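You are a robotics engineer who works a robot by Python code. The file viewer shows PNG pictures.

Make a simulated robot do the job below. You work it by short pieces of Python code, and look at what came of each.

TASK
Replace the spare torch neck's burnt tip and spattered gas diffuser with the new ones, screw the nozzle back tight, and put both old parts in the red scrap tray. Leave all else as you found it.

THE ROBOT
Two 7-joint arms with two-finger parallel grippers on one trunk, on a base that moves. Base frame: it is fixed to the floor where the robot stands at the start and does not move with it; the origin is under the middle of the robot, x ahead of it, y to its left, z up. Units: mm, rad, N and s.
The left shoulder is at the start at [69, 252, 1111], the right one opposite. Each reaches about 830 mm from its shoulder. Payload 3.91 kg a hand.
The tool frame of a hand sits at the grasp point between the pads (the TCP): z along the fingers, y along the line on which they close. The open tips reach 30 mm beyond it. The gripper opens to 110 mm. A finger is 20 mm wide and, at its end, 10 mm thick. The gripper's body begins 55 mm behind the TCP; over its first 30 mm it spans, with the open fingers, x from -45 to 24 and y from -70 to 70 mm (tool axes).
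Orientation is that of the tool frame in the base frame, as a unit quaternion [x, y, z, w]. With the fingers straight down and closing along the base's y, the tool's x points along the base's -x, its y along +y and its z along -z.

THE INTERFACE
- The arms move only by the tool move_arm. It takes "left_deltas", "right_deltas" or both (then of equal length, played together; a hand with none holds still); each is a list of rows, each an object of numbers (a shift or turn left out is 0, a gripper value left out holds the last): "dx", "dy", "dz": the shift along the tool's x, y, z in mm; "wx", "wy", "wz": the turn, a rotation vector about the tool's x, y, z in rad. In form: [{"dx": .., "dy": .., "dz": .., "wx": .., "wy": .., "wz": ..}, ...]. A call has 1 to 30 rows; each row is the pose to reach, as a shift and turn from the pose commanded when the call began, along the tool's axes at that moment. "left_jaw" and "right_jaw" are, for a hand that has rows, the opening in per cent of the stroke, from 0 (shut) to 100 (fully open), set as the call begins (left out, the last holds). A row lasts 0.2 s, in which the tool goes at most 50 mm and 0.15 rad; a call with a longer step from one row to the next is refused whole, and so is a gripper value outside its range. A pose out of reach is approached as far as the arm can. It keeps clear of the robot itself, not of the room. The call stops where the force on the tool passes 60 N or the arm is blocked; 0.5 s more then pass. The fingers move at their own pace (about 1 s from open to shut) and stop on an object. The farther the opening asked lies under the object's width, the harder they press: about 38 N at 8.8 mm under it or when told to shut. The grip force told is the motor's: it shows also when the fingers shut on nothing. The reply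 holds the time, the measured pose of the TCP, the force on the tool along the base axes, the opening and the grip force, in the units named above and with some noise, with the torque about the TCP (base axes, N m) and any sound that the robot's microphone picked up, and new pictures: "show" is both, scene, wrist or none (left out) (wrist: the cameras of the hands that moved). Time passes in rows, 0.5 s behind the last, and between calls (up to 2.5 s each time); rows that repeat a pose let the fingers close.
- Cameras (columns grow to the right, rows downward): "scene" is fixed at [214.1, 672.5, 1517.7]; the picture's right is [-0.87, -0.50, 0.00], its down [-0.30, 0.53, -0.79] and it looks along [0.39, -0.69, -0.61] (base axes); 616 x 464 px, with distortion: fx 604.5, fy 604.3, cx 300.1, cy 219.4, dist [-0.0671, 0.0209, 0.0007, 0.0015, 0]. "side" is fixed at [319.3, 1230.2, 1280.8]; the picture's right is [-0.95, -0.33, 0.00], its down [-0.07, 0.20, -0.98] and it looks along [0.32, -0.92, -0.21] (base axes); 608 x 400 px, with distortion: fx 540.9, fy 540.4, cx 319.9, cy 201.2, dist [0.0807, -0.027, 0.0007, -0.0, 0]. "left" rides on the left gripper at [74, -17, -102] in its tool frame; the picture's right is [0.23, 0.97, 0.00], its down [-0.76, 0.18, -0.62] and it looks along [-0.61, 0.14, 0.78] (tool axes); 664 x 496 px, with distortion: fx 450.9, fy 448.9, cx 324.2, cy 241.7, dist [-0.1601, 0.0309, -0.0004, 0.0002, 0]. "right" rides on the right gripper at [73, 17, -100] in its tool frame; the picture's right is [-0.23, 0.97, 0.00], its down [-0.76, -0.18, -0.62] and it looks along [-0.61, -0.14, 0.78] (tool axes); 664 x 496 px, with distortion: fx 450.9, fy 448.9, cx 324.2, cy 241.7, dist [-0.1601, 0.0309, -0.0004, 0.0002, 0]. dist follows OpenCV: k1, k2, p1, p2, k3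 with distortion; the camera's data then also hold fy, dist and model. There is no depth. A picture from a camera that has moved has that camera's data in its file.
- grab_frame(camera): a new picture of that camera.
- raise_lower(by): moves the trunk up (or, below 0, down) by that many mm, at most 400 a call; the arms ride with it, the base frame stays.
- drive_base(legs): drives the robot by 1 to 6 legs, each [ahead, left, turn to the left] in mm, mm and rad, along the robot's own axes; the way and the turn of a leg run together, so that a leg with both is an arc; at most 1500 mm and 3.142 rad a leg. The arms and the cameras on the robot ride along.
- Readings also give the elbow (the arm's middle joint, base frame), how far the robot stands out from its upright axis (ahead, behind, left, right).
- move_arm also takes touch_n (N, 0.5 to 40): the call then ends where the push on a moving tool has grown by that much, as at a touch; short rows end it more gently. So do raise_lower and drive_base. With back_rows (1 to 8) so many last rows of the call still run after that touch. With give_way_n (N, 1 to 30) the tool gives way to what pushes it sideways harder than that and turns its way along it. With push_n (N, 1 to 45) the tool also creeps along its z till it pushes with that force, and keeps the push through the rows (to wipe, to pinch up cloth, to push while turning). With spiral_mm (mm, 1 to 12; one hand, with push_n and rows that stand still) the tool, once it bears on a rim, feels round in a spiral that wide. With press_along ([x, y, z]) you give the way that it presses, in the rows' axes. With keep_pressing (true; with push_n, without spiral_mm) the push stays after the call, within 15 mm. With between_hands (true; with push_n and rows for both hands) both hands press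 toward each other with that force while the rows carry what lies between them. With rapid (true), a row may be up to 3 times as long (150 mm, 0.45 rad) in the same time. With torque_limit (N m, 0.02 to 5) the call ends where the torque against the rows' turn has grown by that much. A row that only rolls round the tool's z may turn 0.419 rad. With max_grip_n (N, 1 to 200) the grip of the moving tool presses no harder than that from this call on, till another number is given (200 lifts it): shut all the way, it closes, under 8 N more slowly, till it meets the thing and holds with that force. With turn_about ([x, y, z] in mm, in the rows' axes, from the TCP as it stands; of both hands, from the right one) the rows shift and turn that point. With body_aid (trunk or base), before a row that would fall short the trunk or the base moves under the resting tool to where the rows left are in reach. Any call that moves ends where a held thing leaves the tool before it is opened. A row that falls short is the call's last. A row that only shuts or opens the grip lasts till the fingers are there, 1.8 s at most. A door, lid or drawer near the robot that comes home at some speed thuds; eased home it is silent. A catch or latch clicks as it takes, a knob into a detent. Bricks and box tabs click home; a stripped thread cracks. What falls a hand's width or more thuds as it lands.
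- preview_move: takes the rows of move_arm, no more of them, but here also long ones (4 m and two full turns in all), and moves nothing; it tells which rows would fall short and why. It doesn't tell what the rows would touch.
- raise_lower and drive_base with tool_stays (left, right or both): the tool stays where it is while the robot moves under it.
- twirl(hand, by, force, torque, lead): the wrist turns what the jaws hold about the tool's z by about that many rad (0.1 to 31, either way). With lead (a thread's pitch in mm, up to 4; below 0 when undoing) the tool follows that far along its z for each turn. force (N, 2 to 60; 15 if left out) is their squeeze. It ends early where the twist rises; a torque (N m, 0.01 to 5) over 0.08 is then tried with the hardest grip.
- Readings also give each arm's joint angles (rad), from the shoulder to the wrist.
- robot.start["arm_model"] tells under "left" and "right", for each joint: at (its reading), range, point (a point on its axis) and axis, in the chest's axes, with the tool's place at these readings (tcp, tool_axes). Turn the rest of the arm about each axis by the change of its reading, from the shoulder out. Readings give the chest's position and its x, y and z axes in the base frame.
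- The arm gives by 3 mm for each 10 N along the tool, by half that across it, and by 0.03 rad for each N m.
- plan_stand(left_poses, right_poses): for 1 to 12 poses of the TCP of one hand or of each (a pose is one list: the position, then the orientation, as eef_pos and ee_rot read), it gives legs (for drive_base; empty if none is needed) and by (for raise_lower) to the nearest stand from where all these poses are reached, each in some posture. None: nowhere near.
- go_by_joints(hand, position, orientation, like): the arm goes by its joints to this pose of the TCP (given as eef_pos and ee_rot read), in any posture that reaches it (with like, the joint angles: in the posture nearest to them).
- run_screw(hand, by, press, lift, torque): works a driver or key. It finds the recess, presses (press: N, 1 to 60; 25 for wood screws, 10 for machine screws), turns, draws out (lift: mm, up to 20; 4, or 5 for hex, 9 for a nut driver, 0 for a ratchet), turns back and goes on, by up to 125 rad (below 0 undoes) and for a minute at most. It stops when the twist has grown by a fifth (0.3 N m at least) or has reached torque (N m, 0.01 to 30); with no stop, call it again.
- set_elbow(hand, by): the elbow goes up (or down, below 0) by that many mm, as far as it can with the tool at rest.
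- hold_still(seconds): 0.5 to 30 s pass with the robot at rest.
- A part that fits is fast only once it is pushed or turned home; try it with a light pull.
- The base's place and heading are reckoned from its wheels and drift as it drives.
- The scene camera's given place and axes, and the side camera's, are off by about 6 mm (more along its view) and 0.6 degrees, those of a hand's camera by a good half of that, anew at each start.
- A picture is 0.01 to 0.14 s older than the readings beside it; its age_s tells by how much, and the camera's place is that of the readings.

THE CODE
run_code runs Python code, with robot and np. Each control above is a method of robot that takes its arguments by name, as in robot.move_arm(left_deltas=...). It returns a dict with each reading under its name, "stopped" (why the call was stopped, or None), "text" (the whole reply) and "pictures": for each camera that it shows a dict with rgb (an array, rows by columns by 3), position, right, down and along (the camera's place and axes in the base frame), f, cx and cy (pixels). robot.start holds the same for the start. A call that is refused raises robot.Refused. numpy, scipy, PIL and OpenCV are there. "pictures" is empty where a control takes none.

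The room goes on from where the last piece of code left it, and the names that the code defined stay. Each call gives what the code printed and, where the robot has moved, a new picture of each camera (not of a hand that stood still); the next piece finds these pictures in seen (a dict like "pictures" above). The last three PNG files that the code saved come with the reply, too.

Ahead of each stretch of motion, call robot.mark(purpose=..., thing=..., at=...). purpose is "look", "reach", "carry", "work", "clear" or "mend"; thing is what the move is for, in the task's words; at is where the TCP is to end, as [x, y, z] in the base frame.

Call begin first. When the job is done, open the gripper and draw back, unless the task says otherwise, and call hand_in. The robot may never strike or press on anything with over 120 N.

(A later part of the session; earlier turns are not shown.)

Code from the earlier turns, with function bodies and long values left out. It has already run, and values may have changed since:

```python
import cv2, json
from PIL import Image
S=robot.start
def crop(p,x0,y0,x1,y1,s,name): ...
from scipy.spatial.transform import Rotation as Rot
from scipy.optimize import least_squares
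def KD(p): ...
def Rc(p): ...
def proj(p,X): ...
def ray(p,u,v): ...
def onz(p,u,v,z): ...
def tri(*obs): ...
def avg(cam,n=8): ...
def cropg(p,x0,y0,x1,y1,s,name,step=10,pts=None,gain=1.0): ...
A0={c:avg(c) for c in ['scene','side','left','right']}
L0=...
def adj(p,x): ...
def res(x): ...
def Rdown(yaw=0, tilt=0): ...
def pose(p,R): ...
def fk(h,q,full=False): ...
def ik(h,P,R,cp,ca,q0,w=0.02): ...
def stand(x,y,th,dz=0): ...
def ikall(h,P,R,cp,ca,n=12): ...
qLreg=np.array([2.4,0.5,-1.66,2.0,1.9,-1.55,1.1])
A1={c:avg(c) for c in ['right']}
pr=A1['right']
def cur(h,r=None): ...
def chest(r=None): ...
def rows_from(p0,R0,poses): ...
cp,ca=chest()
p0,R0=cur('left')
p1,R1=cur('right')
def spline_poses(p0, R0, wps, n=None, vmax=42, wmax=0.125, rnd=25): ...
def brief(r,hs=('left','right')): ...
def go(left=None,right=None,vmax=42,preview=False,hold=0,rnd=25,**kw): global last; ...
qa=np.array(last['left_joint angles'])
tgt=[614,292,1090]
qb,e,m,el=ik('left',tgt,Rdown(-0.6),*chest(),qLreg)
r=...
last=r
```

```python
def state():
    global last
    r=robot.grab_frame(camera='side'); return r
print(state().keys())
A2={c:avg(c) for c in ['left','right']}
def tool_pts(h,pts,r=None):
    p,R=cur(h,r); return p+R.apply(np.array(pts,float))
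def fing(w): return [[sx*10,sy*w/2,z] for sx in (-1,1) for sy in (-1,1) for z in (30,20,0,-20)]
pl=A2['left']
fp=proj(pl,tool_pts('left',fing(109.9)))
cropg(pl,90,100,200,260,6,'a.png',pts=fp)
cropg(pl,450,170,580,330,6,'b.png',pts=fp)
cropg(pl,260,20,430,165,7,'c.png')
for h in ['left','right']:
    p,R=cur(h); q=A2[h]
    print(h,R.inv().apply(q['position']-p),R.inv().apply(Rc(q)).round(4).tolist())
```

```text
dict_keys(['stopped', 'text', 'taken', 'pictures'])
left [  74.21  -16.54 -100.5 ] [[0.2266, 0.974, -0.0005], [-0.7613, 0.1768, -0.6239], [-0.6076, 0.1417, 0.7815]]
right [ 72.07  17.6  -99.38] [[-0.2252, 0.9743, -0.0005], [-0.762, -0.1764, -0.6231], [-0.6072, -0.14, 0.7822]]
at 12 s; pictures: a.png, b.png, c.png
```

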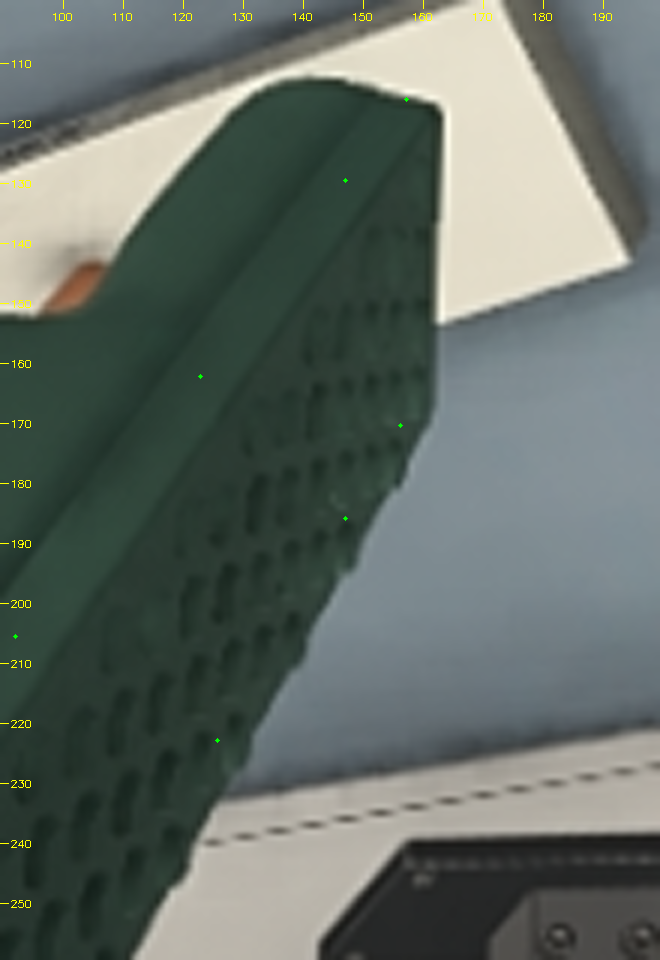

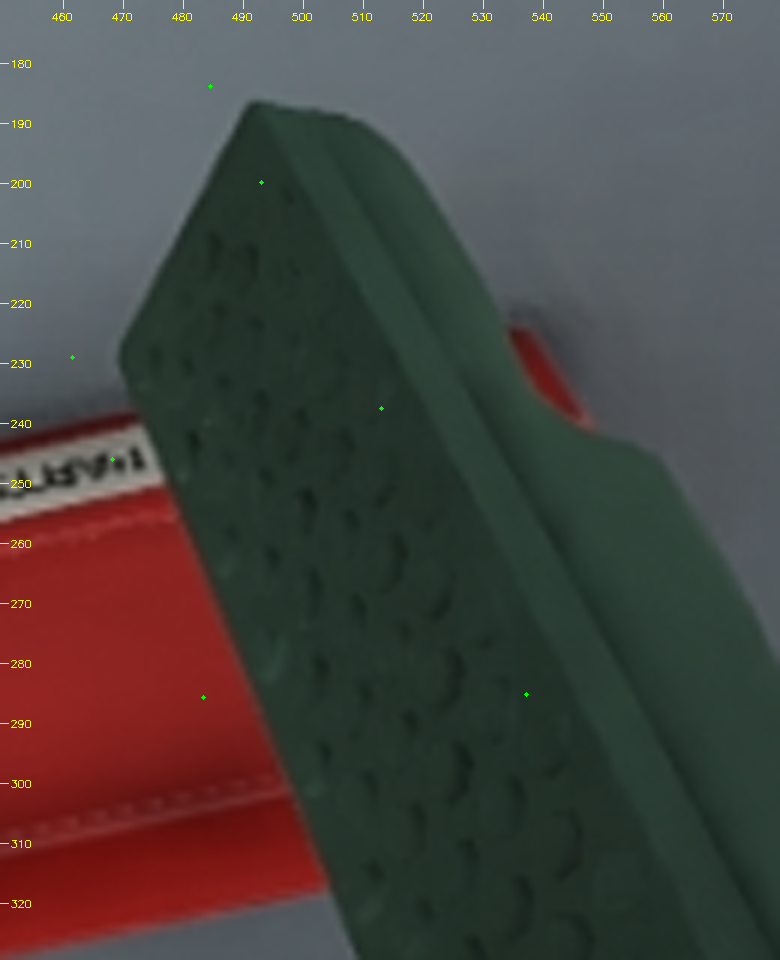

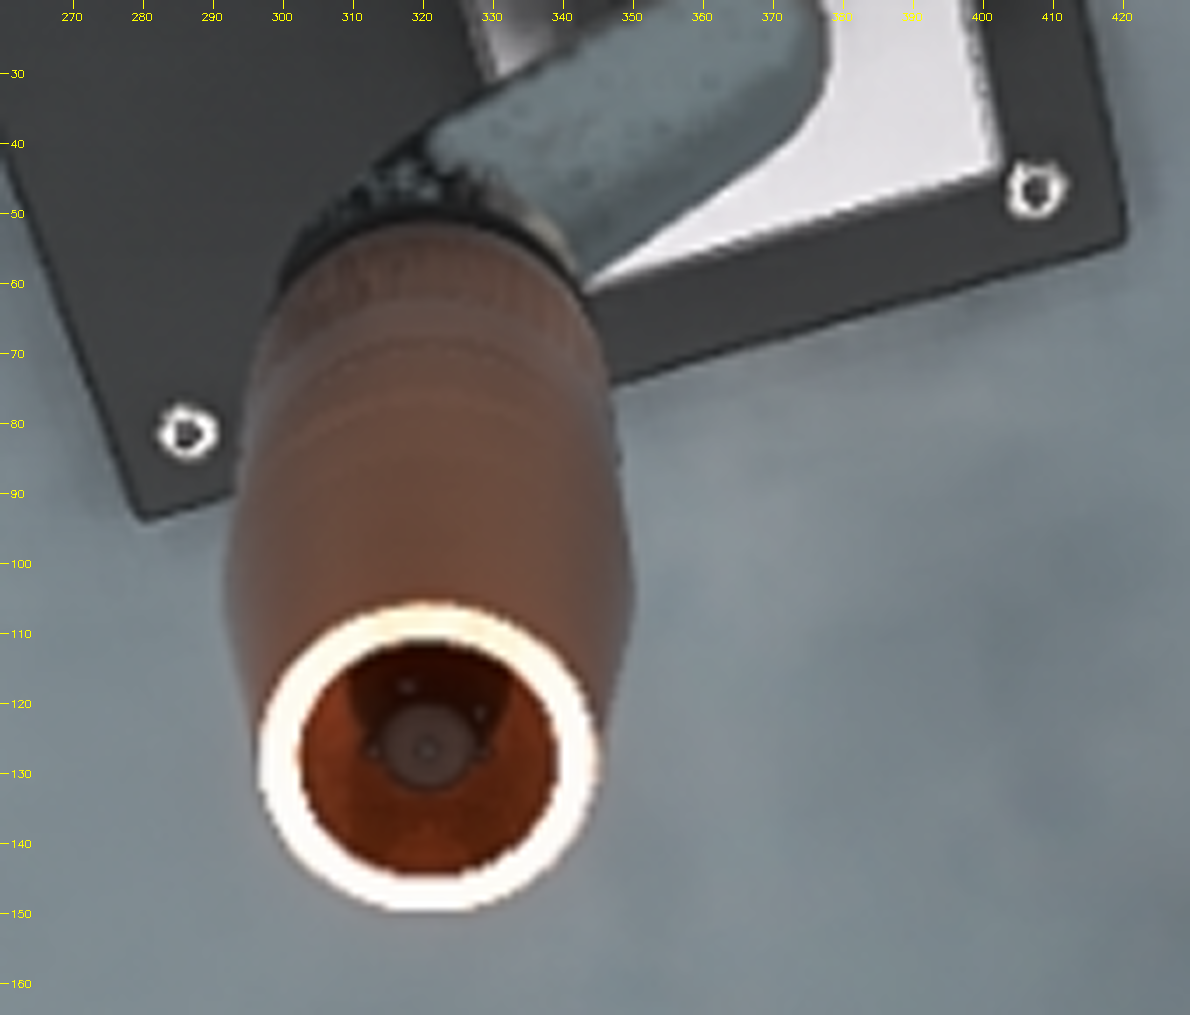

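```python
for c in ['left','right']:
    for i in range(4):
        q=robot.grab_frame(camera=c)['pictures'][c]; print(c,q['position'],q['along'].round(4).tolist(),q['right'].round(4).tolist())
def tool_from_cam(h,q):
    Rm={'left':np.array([[0.2275,0.9738,0],[-0.7612,0.1778,-0.6236],[-0.6073,0.1419,0.7817]]),'right':np.array([[-0.2263,0.9741,0],[-0.7614,-0.1769,-0.6237],[-0.6075,-0.1411,0.7817]])}[h]
    u,_,vt=np.linalg.svd(Rm);Rm=u@vt
    R=Rc(q).T@Rm
    t={'left':[74,-16.8,-101.6],'right':[73,17.3,-100.2]}[h]
    return q['position']-R@t,Rot.from_matrix(R)
def fp_cam(h,q,pts):
    p,R=tool_from_cam(h,q); return proj(q,p+R.apply(np.array(pts,float)))
for h in ['left','right']:
    print(h,tool_from_cam(h,A2[h])[0],cur(h)[0],tool_from_cam(h,A0[h])[0],S[h+'_eef_pos'])
cropg(A2['right'],220,120,440,260,6,'a.png',pts=fp_cam('right',A2['right'],fing(32.4)))
cropg(A2['right'],220,40,510,135,5,'b.png')
im=np.hstack([A1['right']['rgb'][170:260,130:210],A1['right']['rgb'][100:190,470:550]])
cropg(A1['right'],130,100,550,260,3,'c.png',step=20,pts=fp_cam('right',A1['right'],fing(109.9)))
```

```text
left [ 544.1  320.6 1191.3] [0.5792, -0.2232, -0.784] [0.3599, 0.933, 0.0002]
left [ 544.1  320.6 1191.3] [0.5792, -0.2232, -0.784] [0.3599, 0.933, 0.0002]
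left [ 544.1  320.6 1191.3] [0.5792, -0.2232, -0.784] [0.3599, 0.933, 0.0002]
left [ 544.1  320.6 1191.3] [0.5792, -0.2232, -0.784] [0.3599, 0.933, 0.0002]
right [ 514.    22.9 1180. ] [0.6226, -0.0173, -0.7823] [0.0308, 0.9995, 0.0025]
right [ 514.    22.9 1180. ] [0.6226, -0.0173, -0.7823] [0.0308, 0.9995, 0.0025]
right [ 514.    22.9 1180. ] [0.6226, -0.0173, -0.7823] [0.0308, 0.9995, 0.0025]
right [ 514.    22.9 1180. ] [0.6226, -0.0173, -0.7823] [0.0308, 0.9995, 0.0025]
left [ 614.38  293.   1089.42] [ 614.4  292.7 1090.5] [ 354.71  373.06 1157.18] [354.8, 372.6, 1157.3]
right [ 588.88   20.5  1079.72] [ 588.1   19.9 1080.6] [ 364.76  -14.85 1220.13] [364.9, -16.0, 1219.9]
at 12 s; pictures: a.png, b.png, c.png
```

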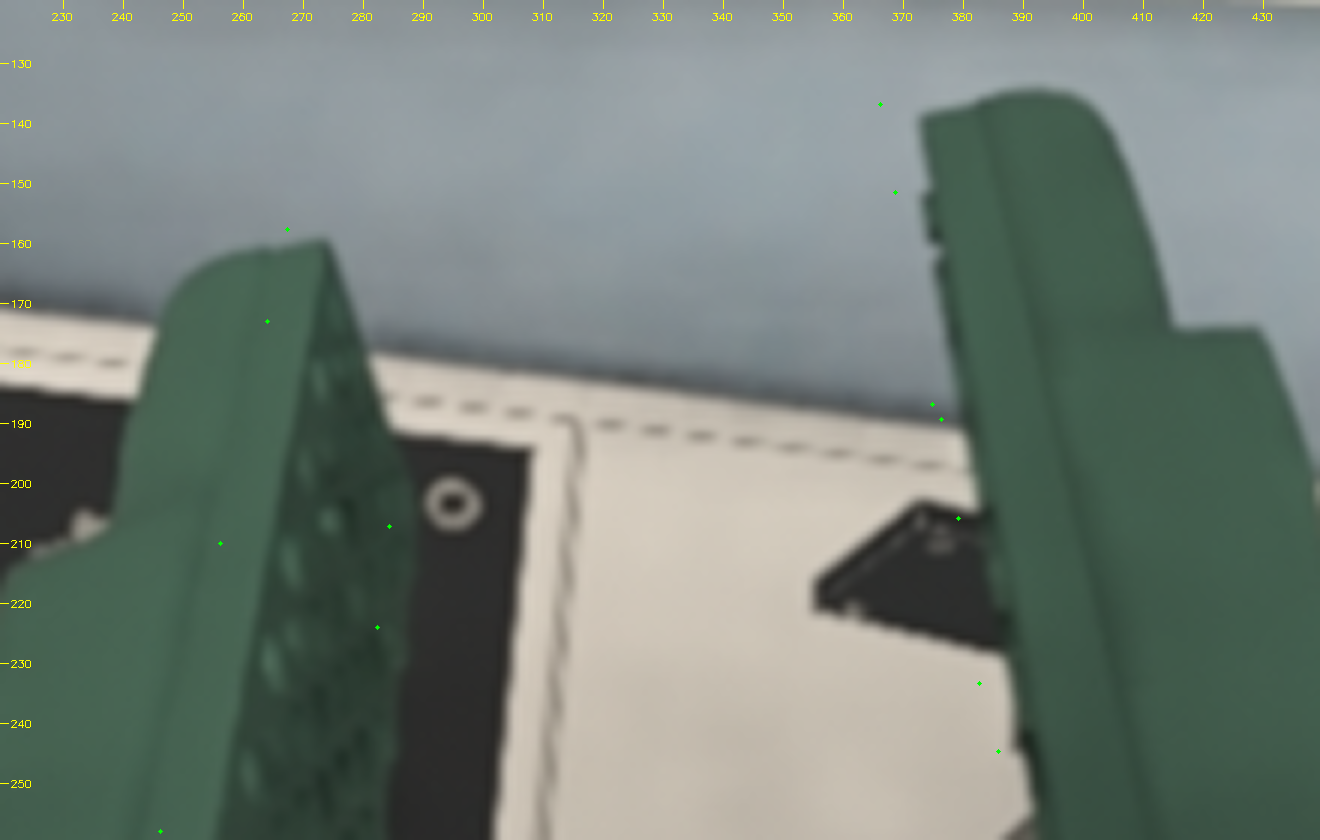

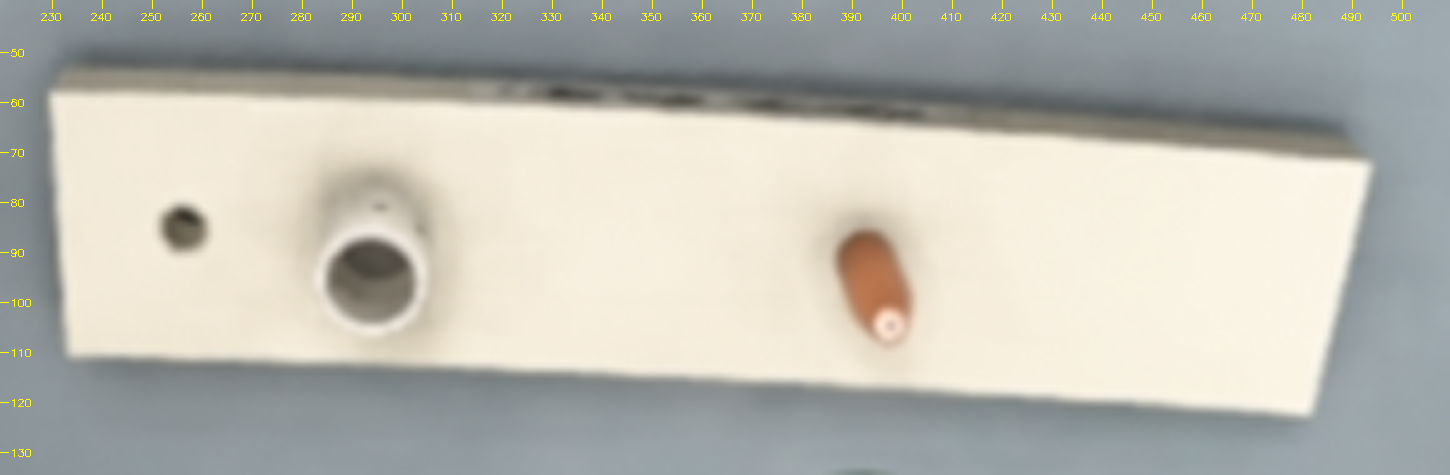

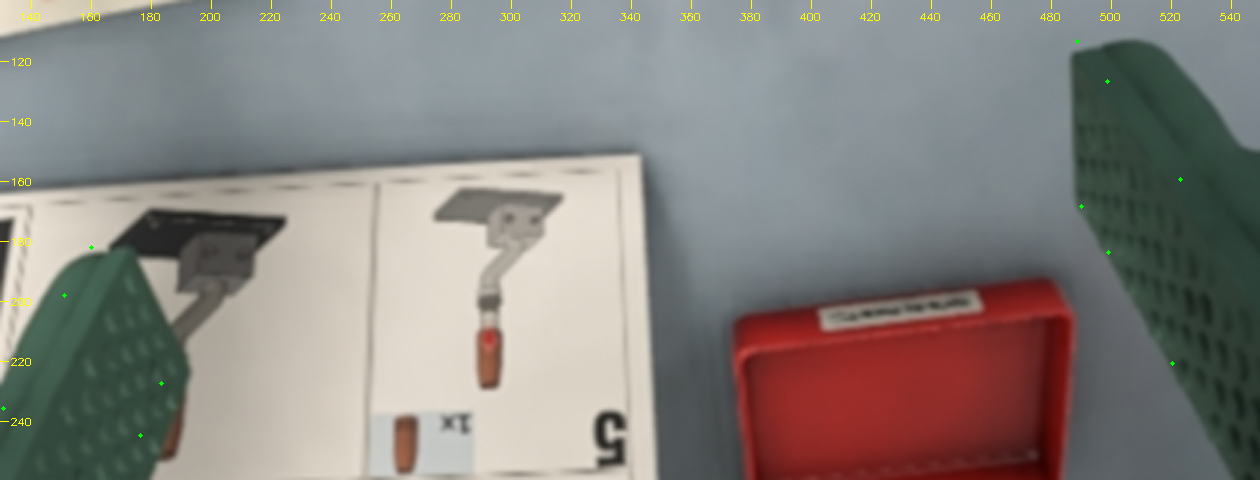

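```python
def mosaic(items,name,half=12,s=10,cols=4,gain=1.0):
    tiles=[]
    for p,u,v in items:
        x0,y0=int(round(u))-half,int(round(v))-half
        im=np.pad(p['rgb'],((50,50),(50,50),(0,0)))[y0+50:y0+50+2*half+1,x0+50:x0+50+2*half+1]
        im=cv2.resize(np.ascontiguousarray((im*gain).clip(0,255).astype(np.uint8)),None,fx=s,fy=s,interpolation=cv2.INTER_CUBIC)
        c=(int(round((u-x0+.5)*s-.5)),int(round((v-y0+.5)*s-.5)))
        cv2.drawMarker(im,c,(255,0,0),cv2.MARKER_CROSS,11,1)
        cv2.putText(im,'%.1f,%.1f'%(u,v),(2,12),0,0.4,(255,255,0),1); im[-1]=0;im[:,-1]=0
        tiles.append(im)
    while len(tiles)%cols: tiles.append(np.zeros_like(tiles[0]))
    Image.fromarray(np.vstack([np.hstack(tiles[i:i+cols]) for i in range(0,len(tiles),cols)])).save(name)
l2,r1,r2=A2['left'],A1['right'],A2['right']
FO=[('left',l2,110,(1,-1),(163.2,116.8)),('left',l2,110,(-1,-1),(162,168.5)),('left',l2,110,(1,1),(491.5,185.8)),('left',l2,110,(-1,1),(469,228)),
('right',r1,110,(1,-1),(174,182.5)),('right',r1,110,(-1,-1),(192.8,222.5)),('right',r1,110,(1,1),(486.8,117.5)),('right',r1,110,(-1,1),(488,166)),
('right',r2,33,(1,-1),(274.2,159)),('right',r2,33,(-1,-1),(288.8,201)),('right',r2,33,(1,1),(372.7,138.7))]
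mosaic([(f[1],*f[4]) for f in FO],'a.png',gain=1.3)
mosaic([(r2,619.5,20.5),(r2,591.5,101.5),(l2,34,181),(l2,18.5,180.5),(l2,175,95.5),(l2,195,143),(r2,256.4,85.2),(r1,71,105.5),(A0['right'],356,211),(r2,294,95.5),(r2,397.6,104.5),(l2,320.8,127.8)],'b.png')
```

```text
at 12 s; pictures: a.png, b.png
```

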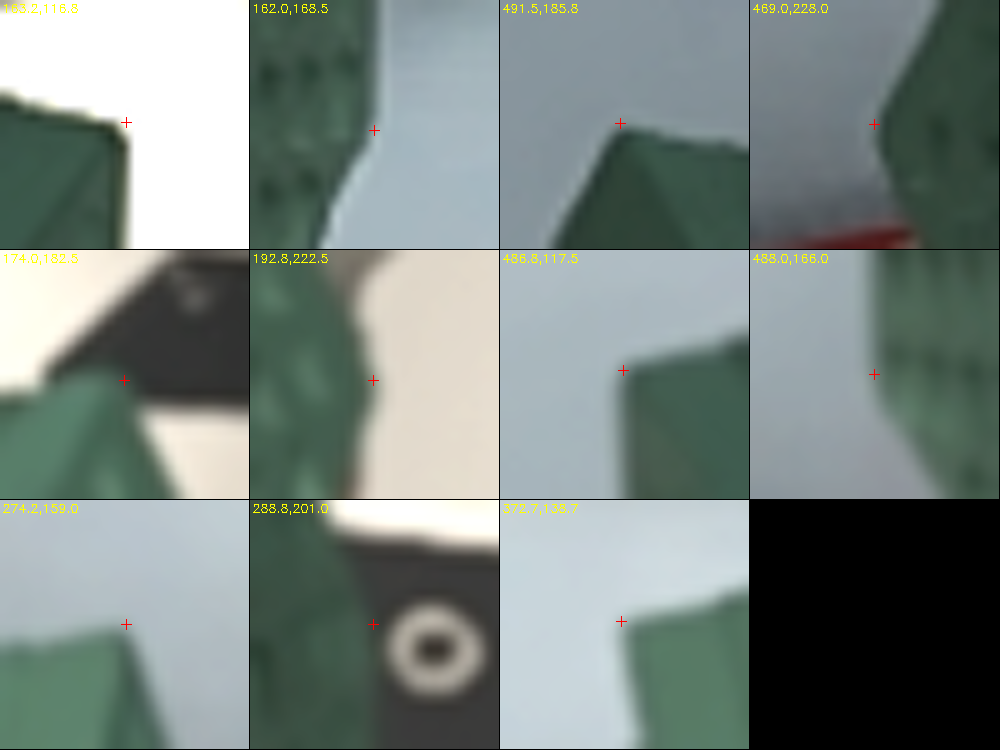

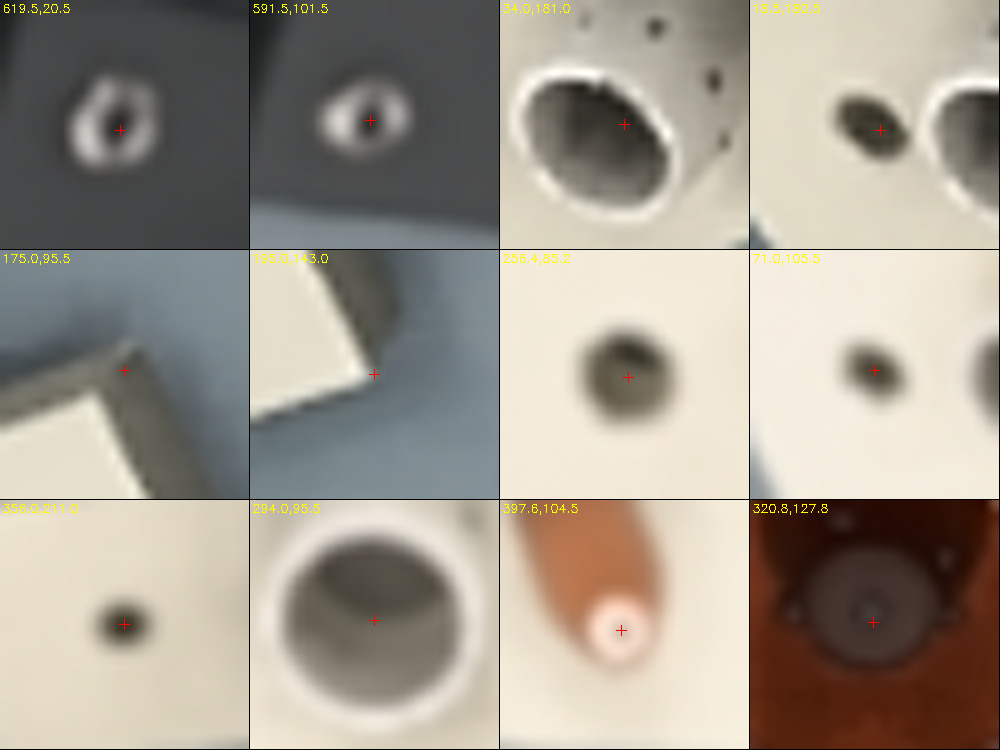

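```python
VIEWS={'scene':('scene',A0['scene'],0),'side':('side',A0['side'],0),'left':('left',A0['left'],0),'right':('right',A0['right'],0),'r1':('right',r1,1),'r2':('right',r2,1),'l2':('left',l2,1)}
OBS={k:dict(v) for k,v in L0.items() if k not in ('ring',)}
def addobs(view,**kw):
    for k,uv in kw.items(): OBS.setdefault(k,{})[view]=uv
addobs('r1',s_fr=(303,53.7),s_fl=(395,40),b_fl=(392.5,36.3),noz_top=(340.2,71),tip_top=(145.3,96.3),dif_top=(86.5,107.3),hole=(71,105.5),h_nl=(214.6,54.3),h_fl=(225.3,92.5),h_nr=(49,92.5),h_fr=(64.5,126))
addobs('r2',s_nr=(619.2,19.9),s_fr=(591.3,101.3),tip_top=(397.4,104.5),dif_top=(293.9,95.6),hole=(256.4,85.1),h_nl=(494,72),h_fl=(482,122.7),h_nr=(229.7,57.7),h_fr=(233.3,110.6))
addobs('l2',s_fr=(286.4,81.3),s_fl=(407.6,46.6),b_fl=(402.6,43.5),noz_top=(320.8,127.8),dif_top=(31.2,182.6),hole=(17.6,180.3),h_nl=(172.2,97.6),h_fl=(194.8,143.4))
addobs('right',hole=(356,211),h_fr=(343,226.7))
FO[4]=('right',r1,110,(1,-1),(173.2,181.2))
def cal(h,q,xm):
    # xm: shift and turn in the camera's own axes
    R=Rc(q); o=dict(q); o['position']=q['position']+R.T@xm[:3]
    o['right'],o['down'],o['along']=Rot.from_rotvec(xm[3:6]).as_matrix().T@R; return o
def drift(q,d):
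    Rz=Rot.from_euler('z',d[2]).as_matrix(); c=np.array([230,300,0.]); o=dict(q)
    o['position']=Rz@(q['position']-c)+c+[d[0],d[1],0]
    o['right'],o['down'],o['along']=Rc(q)@Rz.T; return o
CI={'scene':0,'side':6,'left':12,'right':18}
def getview(x,v):
    c,q,era=VIEWS[v]; o=cal(c,q,x[CI[c]:CI[c]+6])
    return drift(o,x[24:27]) if era==0 else o
EXTRA=[]
def BA():
    global XB,LM,xs
    nm=list(OBS)
    x0=np.r_[np.zeros(30),np.concatenate([tri(*[(VIEWS[v][1],*uv[:2]) for v,uv in OBS[k].items()])[0] for k in nm])]
    def res(x,rep=False):
        r=[]
        for c,i in CI.items():
            f=1 if c in('scene','side') else .6
            r+=list(x[i:i+3]/(np.array([4,4,8])*f))+list(x[i+3:i+6]/(0.007*f))
        r+=list(x[24:27]/[5,5,0.01])+list(x[27:30]/[0.7,1,0.5])
        V={v:getview(x,v) for v in VIEWS}
        for j,k in enumerate(nm):
            for v,uv in OBS[k].items():
                e=proj(V[v],x[30+3*j:33+3*j])-uv[:2]; r+=list(e/(uv[2] if len(uv)>2 else 0.5))
                if rep and np.abs(e).max()>1: print(k,v,e)
        for h,q,w,(sx,sy),uv in FO:
            p,R=tool_from_cam(h,q); X=p+R.apply([sx*(10+x[27]),sy*(w+x[28])/2,30+x[29]])
            e=proj(cal(h,q,x[CI[h]:CI[h]+6]),X)-uv; r+=list(e/(0.6 if sx>0 else 1.5))
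            if rep: print('fing',h,w,sx,sy,e)
        for f in EXTRA: r+=list(f({k:x[30+3*j:33+3*j] for j,k in enumerate(nm)},x))
        return np.array(r)
    s_=least_squares(res,x0,x_scale='jac',loss='soft_l1',f_scale=2); XB=s_.x; res(XB,True)
    C=np.linalg.inv(s_.jac.T@s_.jac); sd=np.sqrt(np.diag(C))
    print('cost',s_.cost); print(XB[:24].reshape(4,6)*[1,1,1,57.3,57.3,57.3]); print('drift',XB[24:26],XB[26]*57.3,'finger',XB[27:30])
    LM={k:XB[30+3*j:33+3*j] for j,k in enumerate(nm)}
    for j,k in enumerate(nm): print(k,LM[k],'+-',sd[30+3*j:33+3*j])
BA()
def C(h,q): return cal(h,q,XB[CI[h]:CI[h]+6])
```

```text
fing left 110 1 -1 [ 0.09 -0.4 ]
fing left 110 -1 -1 [-0.51 -1.05]
fing left 110 1 1 [-0.01 -0.07]
fing left 110 -1 1 [ 0.4  -0.46]
fing right 110 1 -1 [-0.56  0.64]
fing right 110 -1 -1 [-0.28  0.06]
fing right 110 1 1 [-0.22 -0.42]
fing right 110 -1 1 [-0.31 -0.56]
fing right 33 1 -1 [0.48 0.12]
fing right 33 -1 -1 [0.35 2.16]
fing right 33 1 1 [-0.3   0.17]
cost 32.260459023285165
[[ 1.61  2.25  6.77 -0.03 -0.28  0.05]
 [ 1.46 -2.32 25.13 -0.09  0.12 -0.11]
 [-3.52 -0.77  0.78 -0.06  0.49  0.02]
 [-3.06  2.54 -8.26  0.29  0.4   0.01]]
drift [ 1.08 -1.24] -0.3429525662003493 finger [-0.66  0.94  0.06]
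s_nr [574.57 254.97 831.91] +- [0.52 0.52 1.02]
s_nl [581.84 354.18 832.75] +- [0.75 0.62 1.25]
s_fl [651.22 348.02 831.97] +- [0.68 0.47 1.38]
s_fr [643.86 249.3  832.16] +- [0.52 0.44 1.07]
b_nl [595.08 345.21 871.1 ] +- [0.72 0.56 1.13]
b_nr [591.87 300.14 869.94] +- [0.71 0.55 1.12]
b_fl [636.73 342.3  869.98] +- [0.61 0.41 1.27]
noz_top [ 613.18  290.28 1021.6 ] +- [0.61 0.3  1.4 ]
tip_top [636.9   74.41 862.43] +- [0.54 0.39 1.14]
tip_base [636.5   74.68 833.56] +- [0.87 0.69 1.34]
dif_top [631.6   -3.67 852.31] +- [0.52 0.41 1.17]
h_nl [620.32 156.13 833.59] +- [0.47 0.42 1.02]
h_fl [664.21 153.   834.38] +- [0.52 0.42 1.07]
h_nr [605.68 -53.5  831.88] +- [0.59 0.47 1.42]
hole [628.79 -34.78 831.9 ] +- [0.56 0.45 1.3 ]
h_fr [649.46 -56.37 833.04] +- [0.76 0.54 1.65]
at 12 s; pictures: none, as the robot has not moved
```

```python
def lev(L,x):
    r=[]
    for g in (['h_nl','h_fl','h_nr','h_fr','hole','tip_base'],['s_nr','s_nl','s_fl','s_fr'],['b_nl','b_nr','b_fl']):
        z=np.array([L[k][2] for k in g]); r+=list((z-z.mean())/0.2)
    r+=list((L['tip_top']-L['tip_base'])[:2]/0.4)
    return r
EXTRA=[lev]; BA()
def toolpose(h):
    q=robot.grab_frame(camera=h)['pictures'][h]; return tool_from_cam(h,q)
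def circ(c,r,n=24): 
    a=np.linspace(0,2*np.pi,n,endpoint=False); return np.array(c)+np.c_[r*np.cos(a),r*np.sin(a),0*a]
N=LM['noz_top']; q=C('left',l2)
cropg(q,260,20,400,165,7,'a.png',pts=proj(q,np.r_[circ(N,9.5),circ(N-[0,0,24],12.7),circ(N-[0,0,69],12.7)]))
q=getview(XB,'side'); cropg(q,310,215,360,285,14,'b.png',pts=proj(q,np.r_[circ(N,9.5,8),circ(N-[0,0,24],12.7,8),circ(N-[0,0,69],12.7,8)]))
```

```text
fing left 110 1 -1 [ 0.09 -0.53]
fing left 110 -1 -1 [-0.48 -1.22]
fing left 110 1 1 [-0.02 -0.04]
fing left 110 -1 1 [ 0.4  -0.42]
fing right 110 1 -1 [-0.56  0.64]
fing right 110 -1 -1 [-0.28  0.04]
fing right 110 1 1 [-0.25 -0.37]
fing right 110 -1 1 [-0.32 -0.5 ]
fing right 33 1 -1 [0.39 0.16]
fing right 33 -1 -1 [0.28 2.18]
fing right 33 1 1 [-0.36  0.21]
cost 36.8715397328689
[[ 1.06  1.73  6.43 -0.04 -0.21  0.05]
 [ 0.55 -1.57 22.61 -0.    0.18 -0.08]
 [-3.22 -0.67  0.73 -0.03  0.4  -0.02]
 [-2.84  2.55 -8.3   0.29  0.33 -0.02]]
drift [ 1.02 -1.66] -0.2486001102939157 finger [-0.66  0.97  0.06]
s_nr [574.48 254.49 832.09] +- [0.5  0.49 0.96]
s_nl [581.89 353.72 832.15] +- [0.67 0.61 0.98]
s_fl [651.  347.7 832.1] +- [0.59 0.45 0.98]
s_fr [643.77 248.91 832.12] +- [0.51 0.41 0.97]
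b_nl [595.24 344.82 870.39] +- [0.67 0.55 1.01]
b_nr [591.6  299.76 870.28] +- [0.66 0.53 1.01]
b_fl [636.47 342.02 870.29] +- [0.55 0.4  1.02]
noz_top [ 612.96  290.28 1022.07] +- [0.6  0.32 1.4 ]
tip_top [636.64  74.16 862.91] +- [0.51 0.36 1.1 ]
tip_base [636.59  74.21 833.67] +- [0.57 0.46 0.97]
dif_top [631.29  -3.85 852.98] +- [0.5  0.4  1.13]
h_nl [620.16 155.75 833.68] +- [0.46 0.38 0.95]
h_fl [664.29 152.56 833.75] +- [0.5  0.39 0.96]
h_nr [605.15 -53.34 833.62] +- [0.5  0.41 0.97]
hole [628.18 -34.57 833.59] +- [0.49 0.41 0.97]
h_fr [649.18 -56.53 833.67] +- [0.54 0.44 0.97]
at 12 s; pictures: a.png, b.png
```

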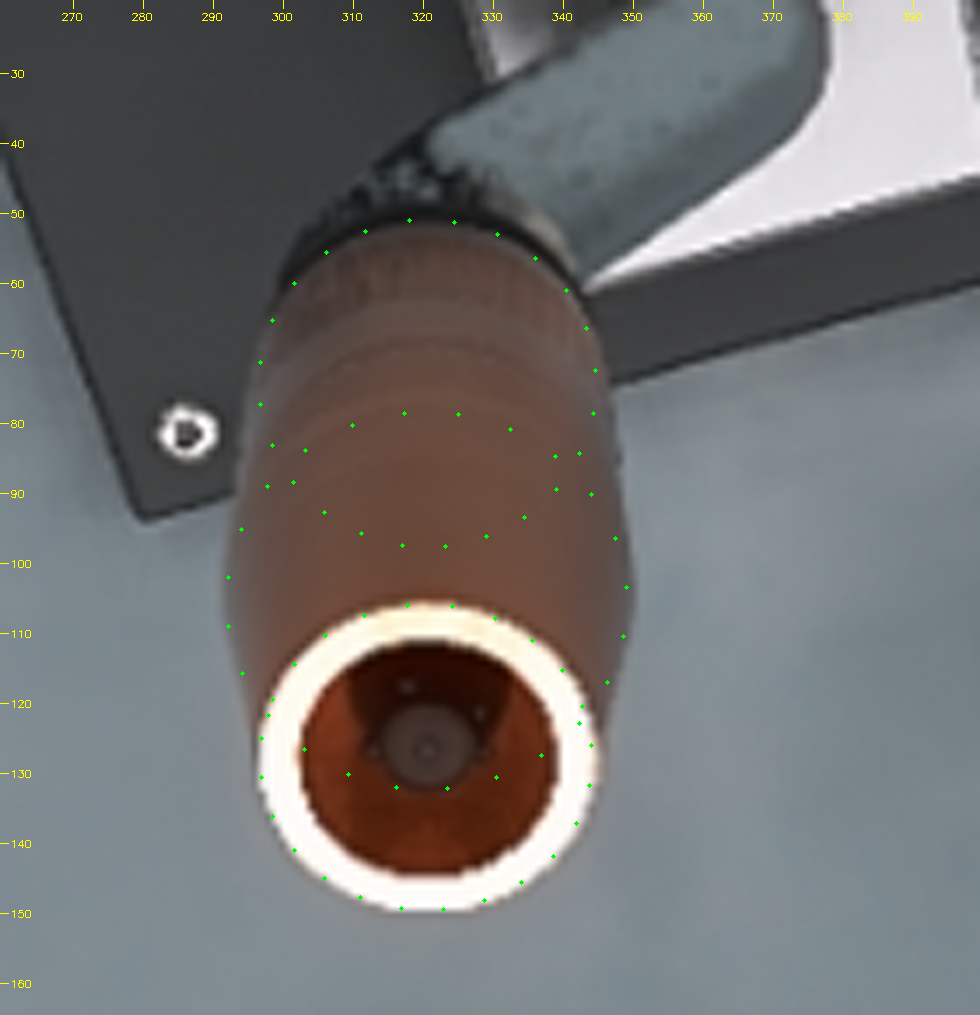

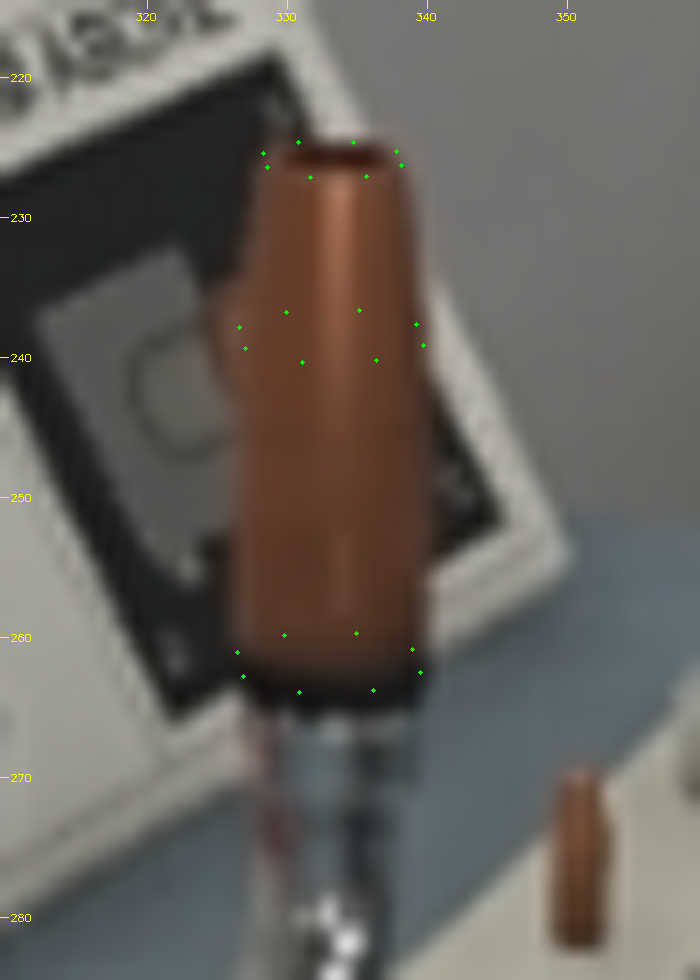

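```python
_cur0=cur
POSE={}
def refresh():
    for h in ('left','right'): POSE[h]=toolpose(h)
def cur(h,r=None):
    if r is not None: return _cur0(h,r)
    return POSE[h]
def show(h):
    p,R=POSE[h];M=R.as_matrix(); print(h,'cam-pose',p,'yaw %.3f'%np.arctan2(-M[1,0],-M[0,0]),'z',M[:,2].round(4).tolist())
def chest(r=None):
    r=r or last
    return np.array(r['chest position']),np.array(r['chest axes']).T
def go(left=None,right=None,vmax=42,preview=False,hold=0,rnd=25,**kw):
    global last
    refresh()
    W={h:w for h,w in (('left',left),('right',right)) if w is not None}
    n=max(len(spline_poses(*cur(h),w,vmax=vmax,rnd=rnd)) for h,w in W.items())
    a={}
    for h,w in W.items():
        ps=spline_poses(*cur(h),w,n=n,vmax=vmax,rnd=rnd); ps+=[ps[-1]]*hold
        a[h+'_deltas']=rows_from(*cur(h),ps)
    if preview:
        print(n,robot.preview_move(**a)['text']); return
    r=robot.move_arm(**a,**kw); last=r; brief(r,W.keys()); refresh()
    for h in W: show(h)
    return r
refresh(); show('left'); show('right')
tgt=[613.0,290.3,995]
robot.mark(purpose='reach',thing='nozzle',at=tgt)
go(left=[([613,290.3,1060],Rdown(-0.6)),(tgt,Rdown(-0.6))],vmax=25,left_jaw=36)
```

```text
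left cam-pose [ 614.38  293.   1089.42] yaw -0.598 z [-0.0034, 0.0015, -1.0]
right cam-pose [ 588.88   20.5  1079.72] yaw 0.197 z [-0.0009, 0.0025, -1.0]
t 13.4 stopped: None
left [612.5 289.9 995.4] yaw -0.601 z [0.001, -0.003, -1.0] F [0.1, 0.4, 1.0] T [-0.01, 0.0, -0.02] w 40.0 g 0.1 q [ 2.35  0.23 -1.61  1.93  1.83 -1.5   1.09] el [622.3, 599.8, 1199.5]
left joints allow a turn about the tool's z of: [4.014, -2.269]
left cam-pose [613.69 290.87 995.99] yaw -0.603 z [0.001, -0.0041, -1.0]
at 13 s; pictures: scene, left, side
```

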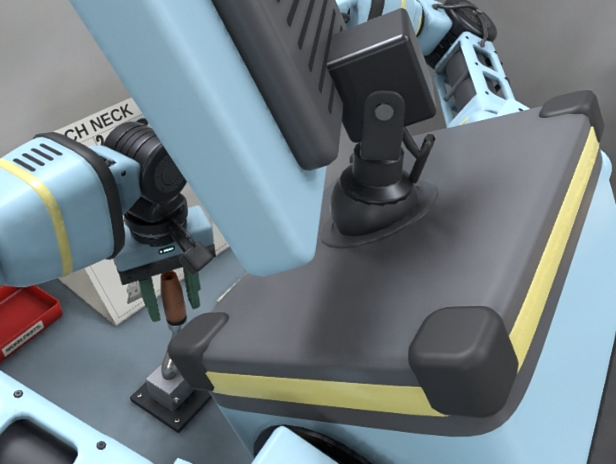

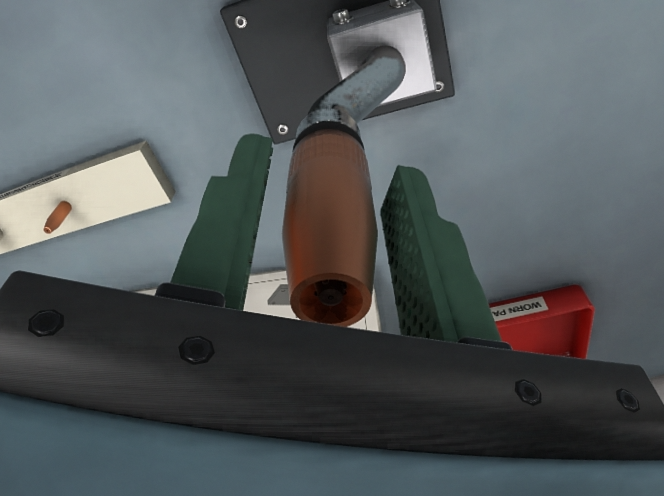

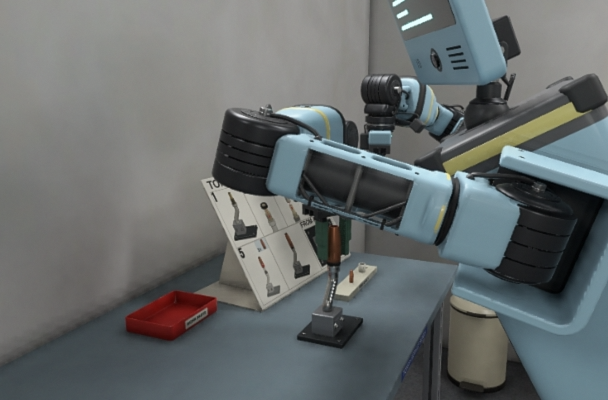

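```python
l3=avg('left',6); q=C('left',l3); N=LM['noz_top']
cropg(q,230,100,430,340,5,'a.png',pts=np.r_[proj(q,np.r_[circ(N,9.5),circ(N-[0,0,68],13)]),proj(q,POSE['left'][0]+POSE['left'][1].apply([[sx*9.34,sy*20.3,30] for sx in(1,-1) for sy in (1,-1)]))])
pp={k:proj(q,LM[k]) for k in ['s_nr','s_fr','s_fl','tip_top','h_nl','h_fl','b_nr','b_fl','b_nl']}
mosaic([(l3,*uv) for uv in pp.values()],'b.png'); print(pp)
```

```text
{'s_nr': array([240.63,  19.02]), 's_fr': array([281.83, 127.43]), 's_fl': array([437.43,  84.43]), 'tip_top': array([ 46.24, 228.75]), 'h_nl': array([138.88, 147.62]), 'h_fl': array([170.2 , 200.66]), 'b_nr': array([328.37,  33.1 ]), 'b_fl': array([435.83,  87.31]), 'b_nl': array([420.58,   7.45])}
at 13 s; pictures: a.png, b.png
```

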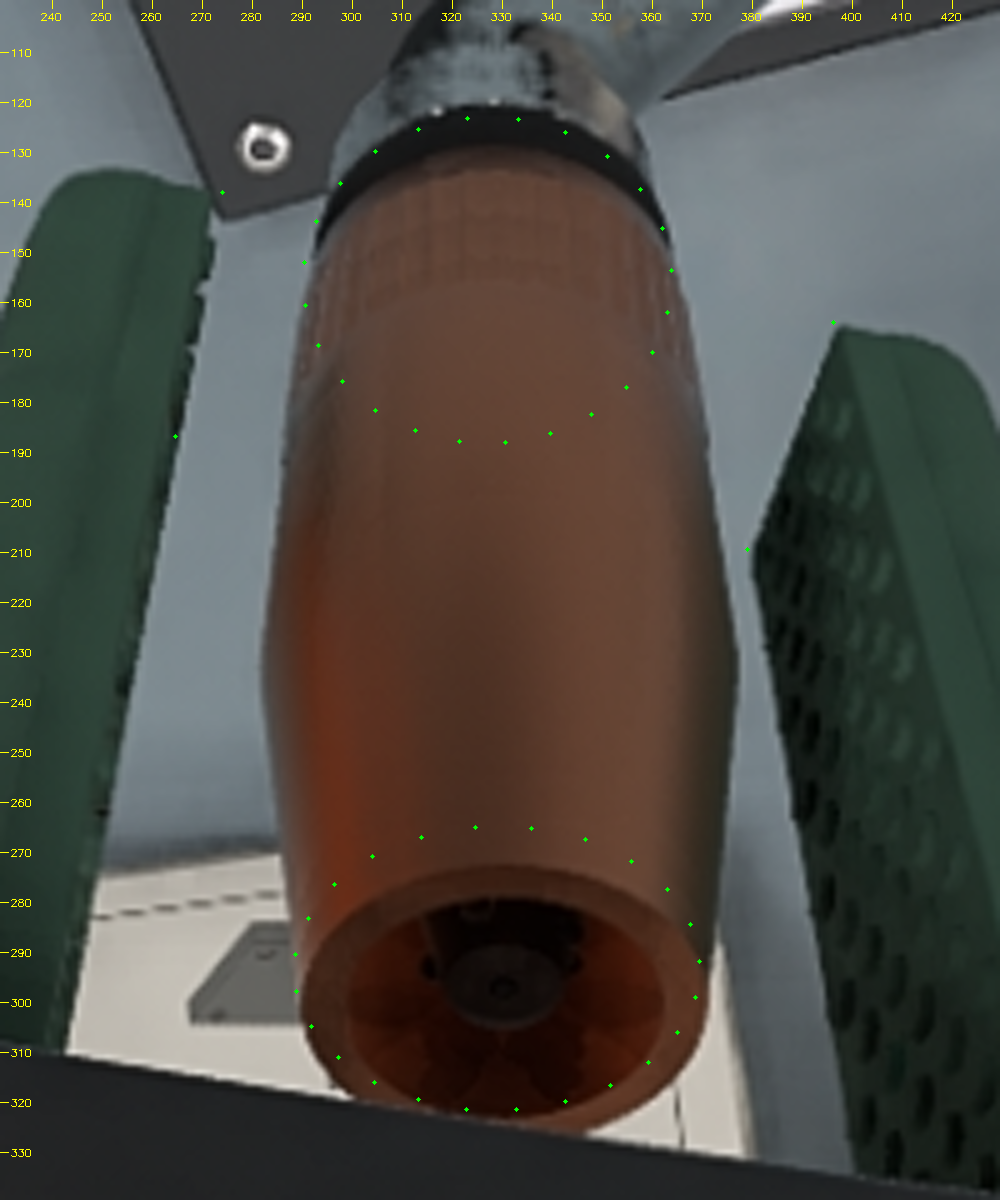

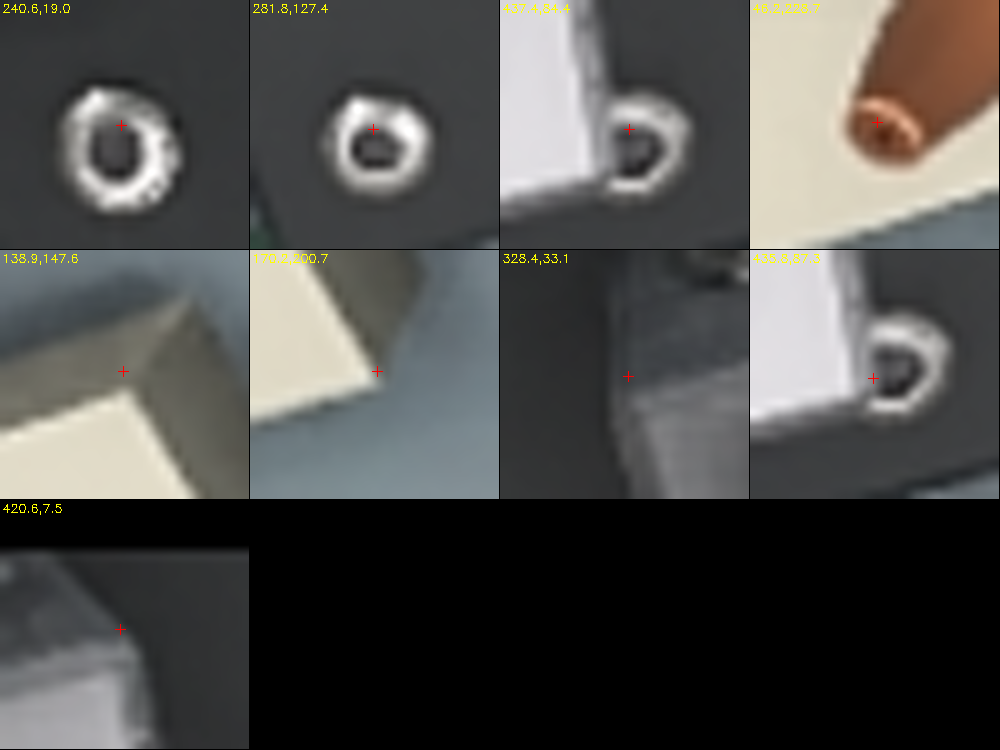

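```python
from scipy.ndimage import map_coordinates, gaussian_filter
def edge_pts(q,c,r,angs,span=5,sign=0,sig=0.7):
    # edge points near the image of the level circle (c, r)
    img=gaussian_filter(q['rgb'].astype(float),(sig,sig,0)); out=[]
    for a in angs:
        e=np.array([np.cos(a),np.sin(a),0]); t=np.array([-np.sin(a),np.cos(a),0])
        u=proj(q,c+r*e); tv=proj(q,c+r*e+0.1*t)-u; n=np.array([tv[1],-tv[0]]); n/=np.linalg.norm(n)
        if n@(proj(q,c+(r+.1)*e)-u)<0: n=-n
        ss=np.arange(-span,span+.01,.1); P_=u+ss[:,None]*n
        v=np.array([map_coordinates(img[...,k],[P_[:,1],P_[:,0]],order=3,prefilter=True) if False else map_coordinates(img[...,k],[P_[:,1],P_[:,0]],order=1) for k in range(3)]).T
        g=np.gradient(gaussian_filter(v,(5,0)),axis=0)
        m=np.linalg.norm(g,axis=1) if sign==0 else sign*g.sum(1)
        i=np.argmax(m)
        if 3<i<len(ss)-4: out.append(P_[i])
    return np.array(out)
def circ_res(q,pts,c,r):
    K,D=KD(q); xy=cv2.undistortPointsIter(np.array(pts,float).reshape(-1,1,2),K,D,None,None,(3,50,1e-9)).reshape(-1,2)
    d=np.c_[xy,np.ones(len(xy))]@Rc(q); o=q['position']; t=(c[2]-o[2])/d[:,2]; X=o+d*t[:,None]
    return (np.linalg.norm((X-c)[:,:2],axis=1)-r)*q['f']/t
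def fitcirc(q,pts,z,c0,r0):
    s_=least_squares(lambda x:circ_res(q,pts,np.array([x[0],x[1],z]),x[2]),[c0[0],c0[1],r0],loss='soft_l1',f_scale=0.4)
    return np.array([s_.x[0],s_.x[1],z]),s_.x[2],np.std(s_.fun)
ang=np.linspace(0,2*np.pi,36,endpoint=False)
q2=C('left',l2); e2=edge_pts(q2,N,7.1,ang,3,+1); c2=fitcirc(q2,e2,N[2],N,7); print(c2)
q3=C('left',l3); c_=onz(q3,330.5,298.5,N[2]); e3=edge_pts(q3,c_,7.3,ang,4,+1); e3=e3[e3[:,1]<320]; c3=fitcirc(q3,e3,N[2],c_,7); print(c3)
cropg(q3,280,260,380,335,10,'a.png',pts=e3,gain=1.8)
for dz in [-1,0,1,2,3]:
    c,r_,sd=fitcirc(q3,e3,N[2]+dz,c_,7); print(dz,c,r_,POSE['left'][1].inv().apply(c-POSE['left'][0]),fitcirc(q2,e2,N[2]+dz,N,7)[:2])
print(tool_from_cam('left',seen['left'])[0],last['left_eef_pos'])
cp,ca=chest(); print(cp+ca@fk('left',last['left_joint angles'])[0])
```

```text
(array([ 613.01,  290.41, 1022.07]), np.float64(7.410678212323762), np.float64(0.12450768335872138))
(array([ 615.29,  289.81, 1022.07]), np.float64(7.52917240167148), np.float64(0.8258796155584363))
-1 [ 616.28  289.45 1021.07] 7.630438917413553 [ -3.02   0.23 -25.08] (array([ 613.43,  290.25, 1021.07]), np.float64(7.454726799297688))
0 [ 615.29  289.81 1022.07] 7.52917240167148 [ -2.01  -0.03 -26.08] (array([ 613.01,  290.41, 1022.07]), np.float64(7.410678212323762))
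1 [ 614.3   290.17 1023.07] 7.427905886720883 [ -0.99  -0.3  -27.08] (array([ 612.59,  290.57, 1023.07]), np.float64(7.3666296253634584))
2 [ 613.32  290.53 1024.07] 7.3266393713570785 [  0.02  -0.57 -28.08] (array([ 612.18,  290.73, 1024.07]), np.float64(7.322581038371853))
3 [ 612.33  290.89 1025.07] 7.225372856304269 [  1.03  -0.84 -29.09] (array([ 611.76,  290.89, 1025.07]), np.float64(7.278532451390649))
[613.69 290.87 995.99] [612.5, 289.9, 995.4]
[612.51 289.87 997.28]
at 13 s; pictures: a.png
```

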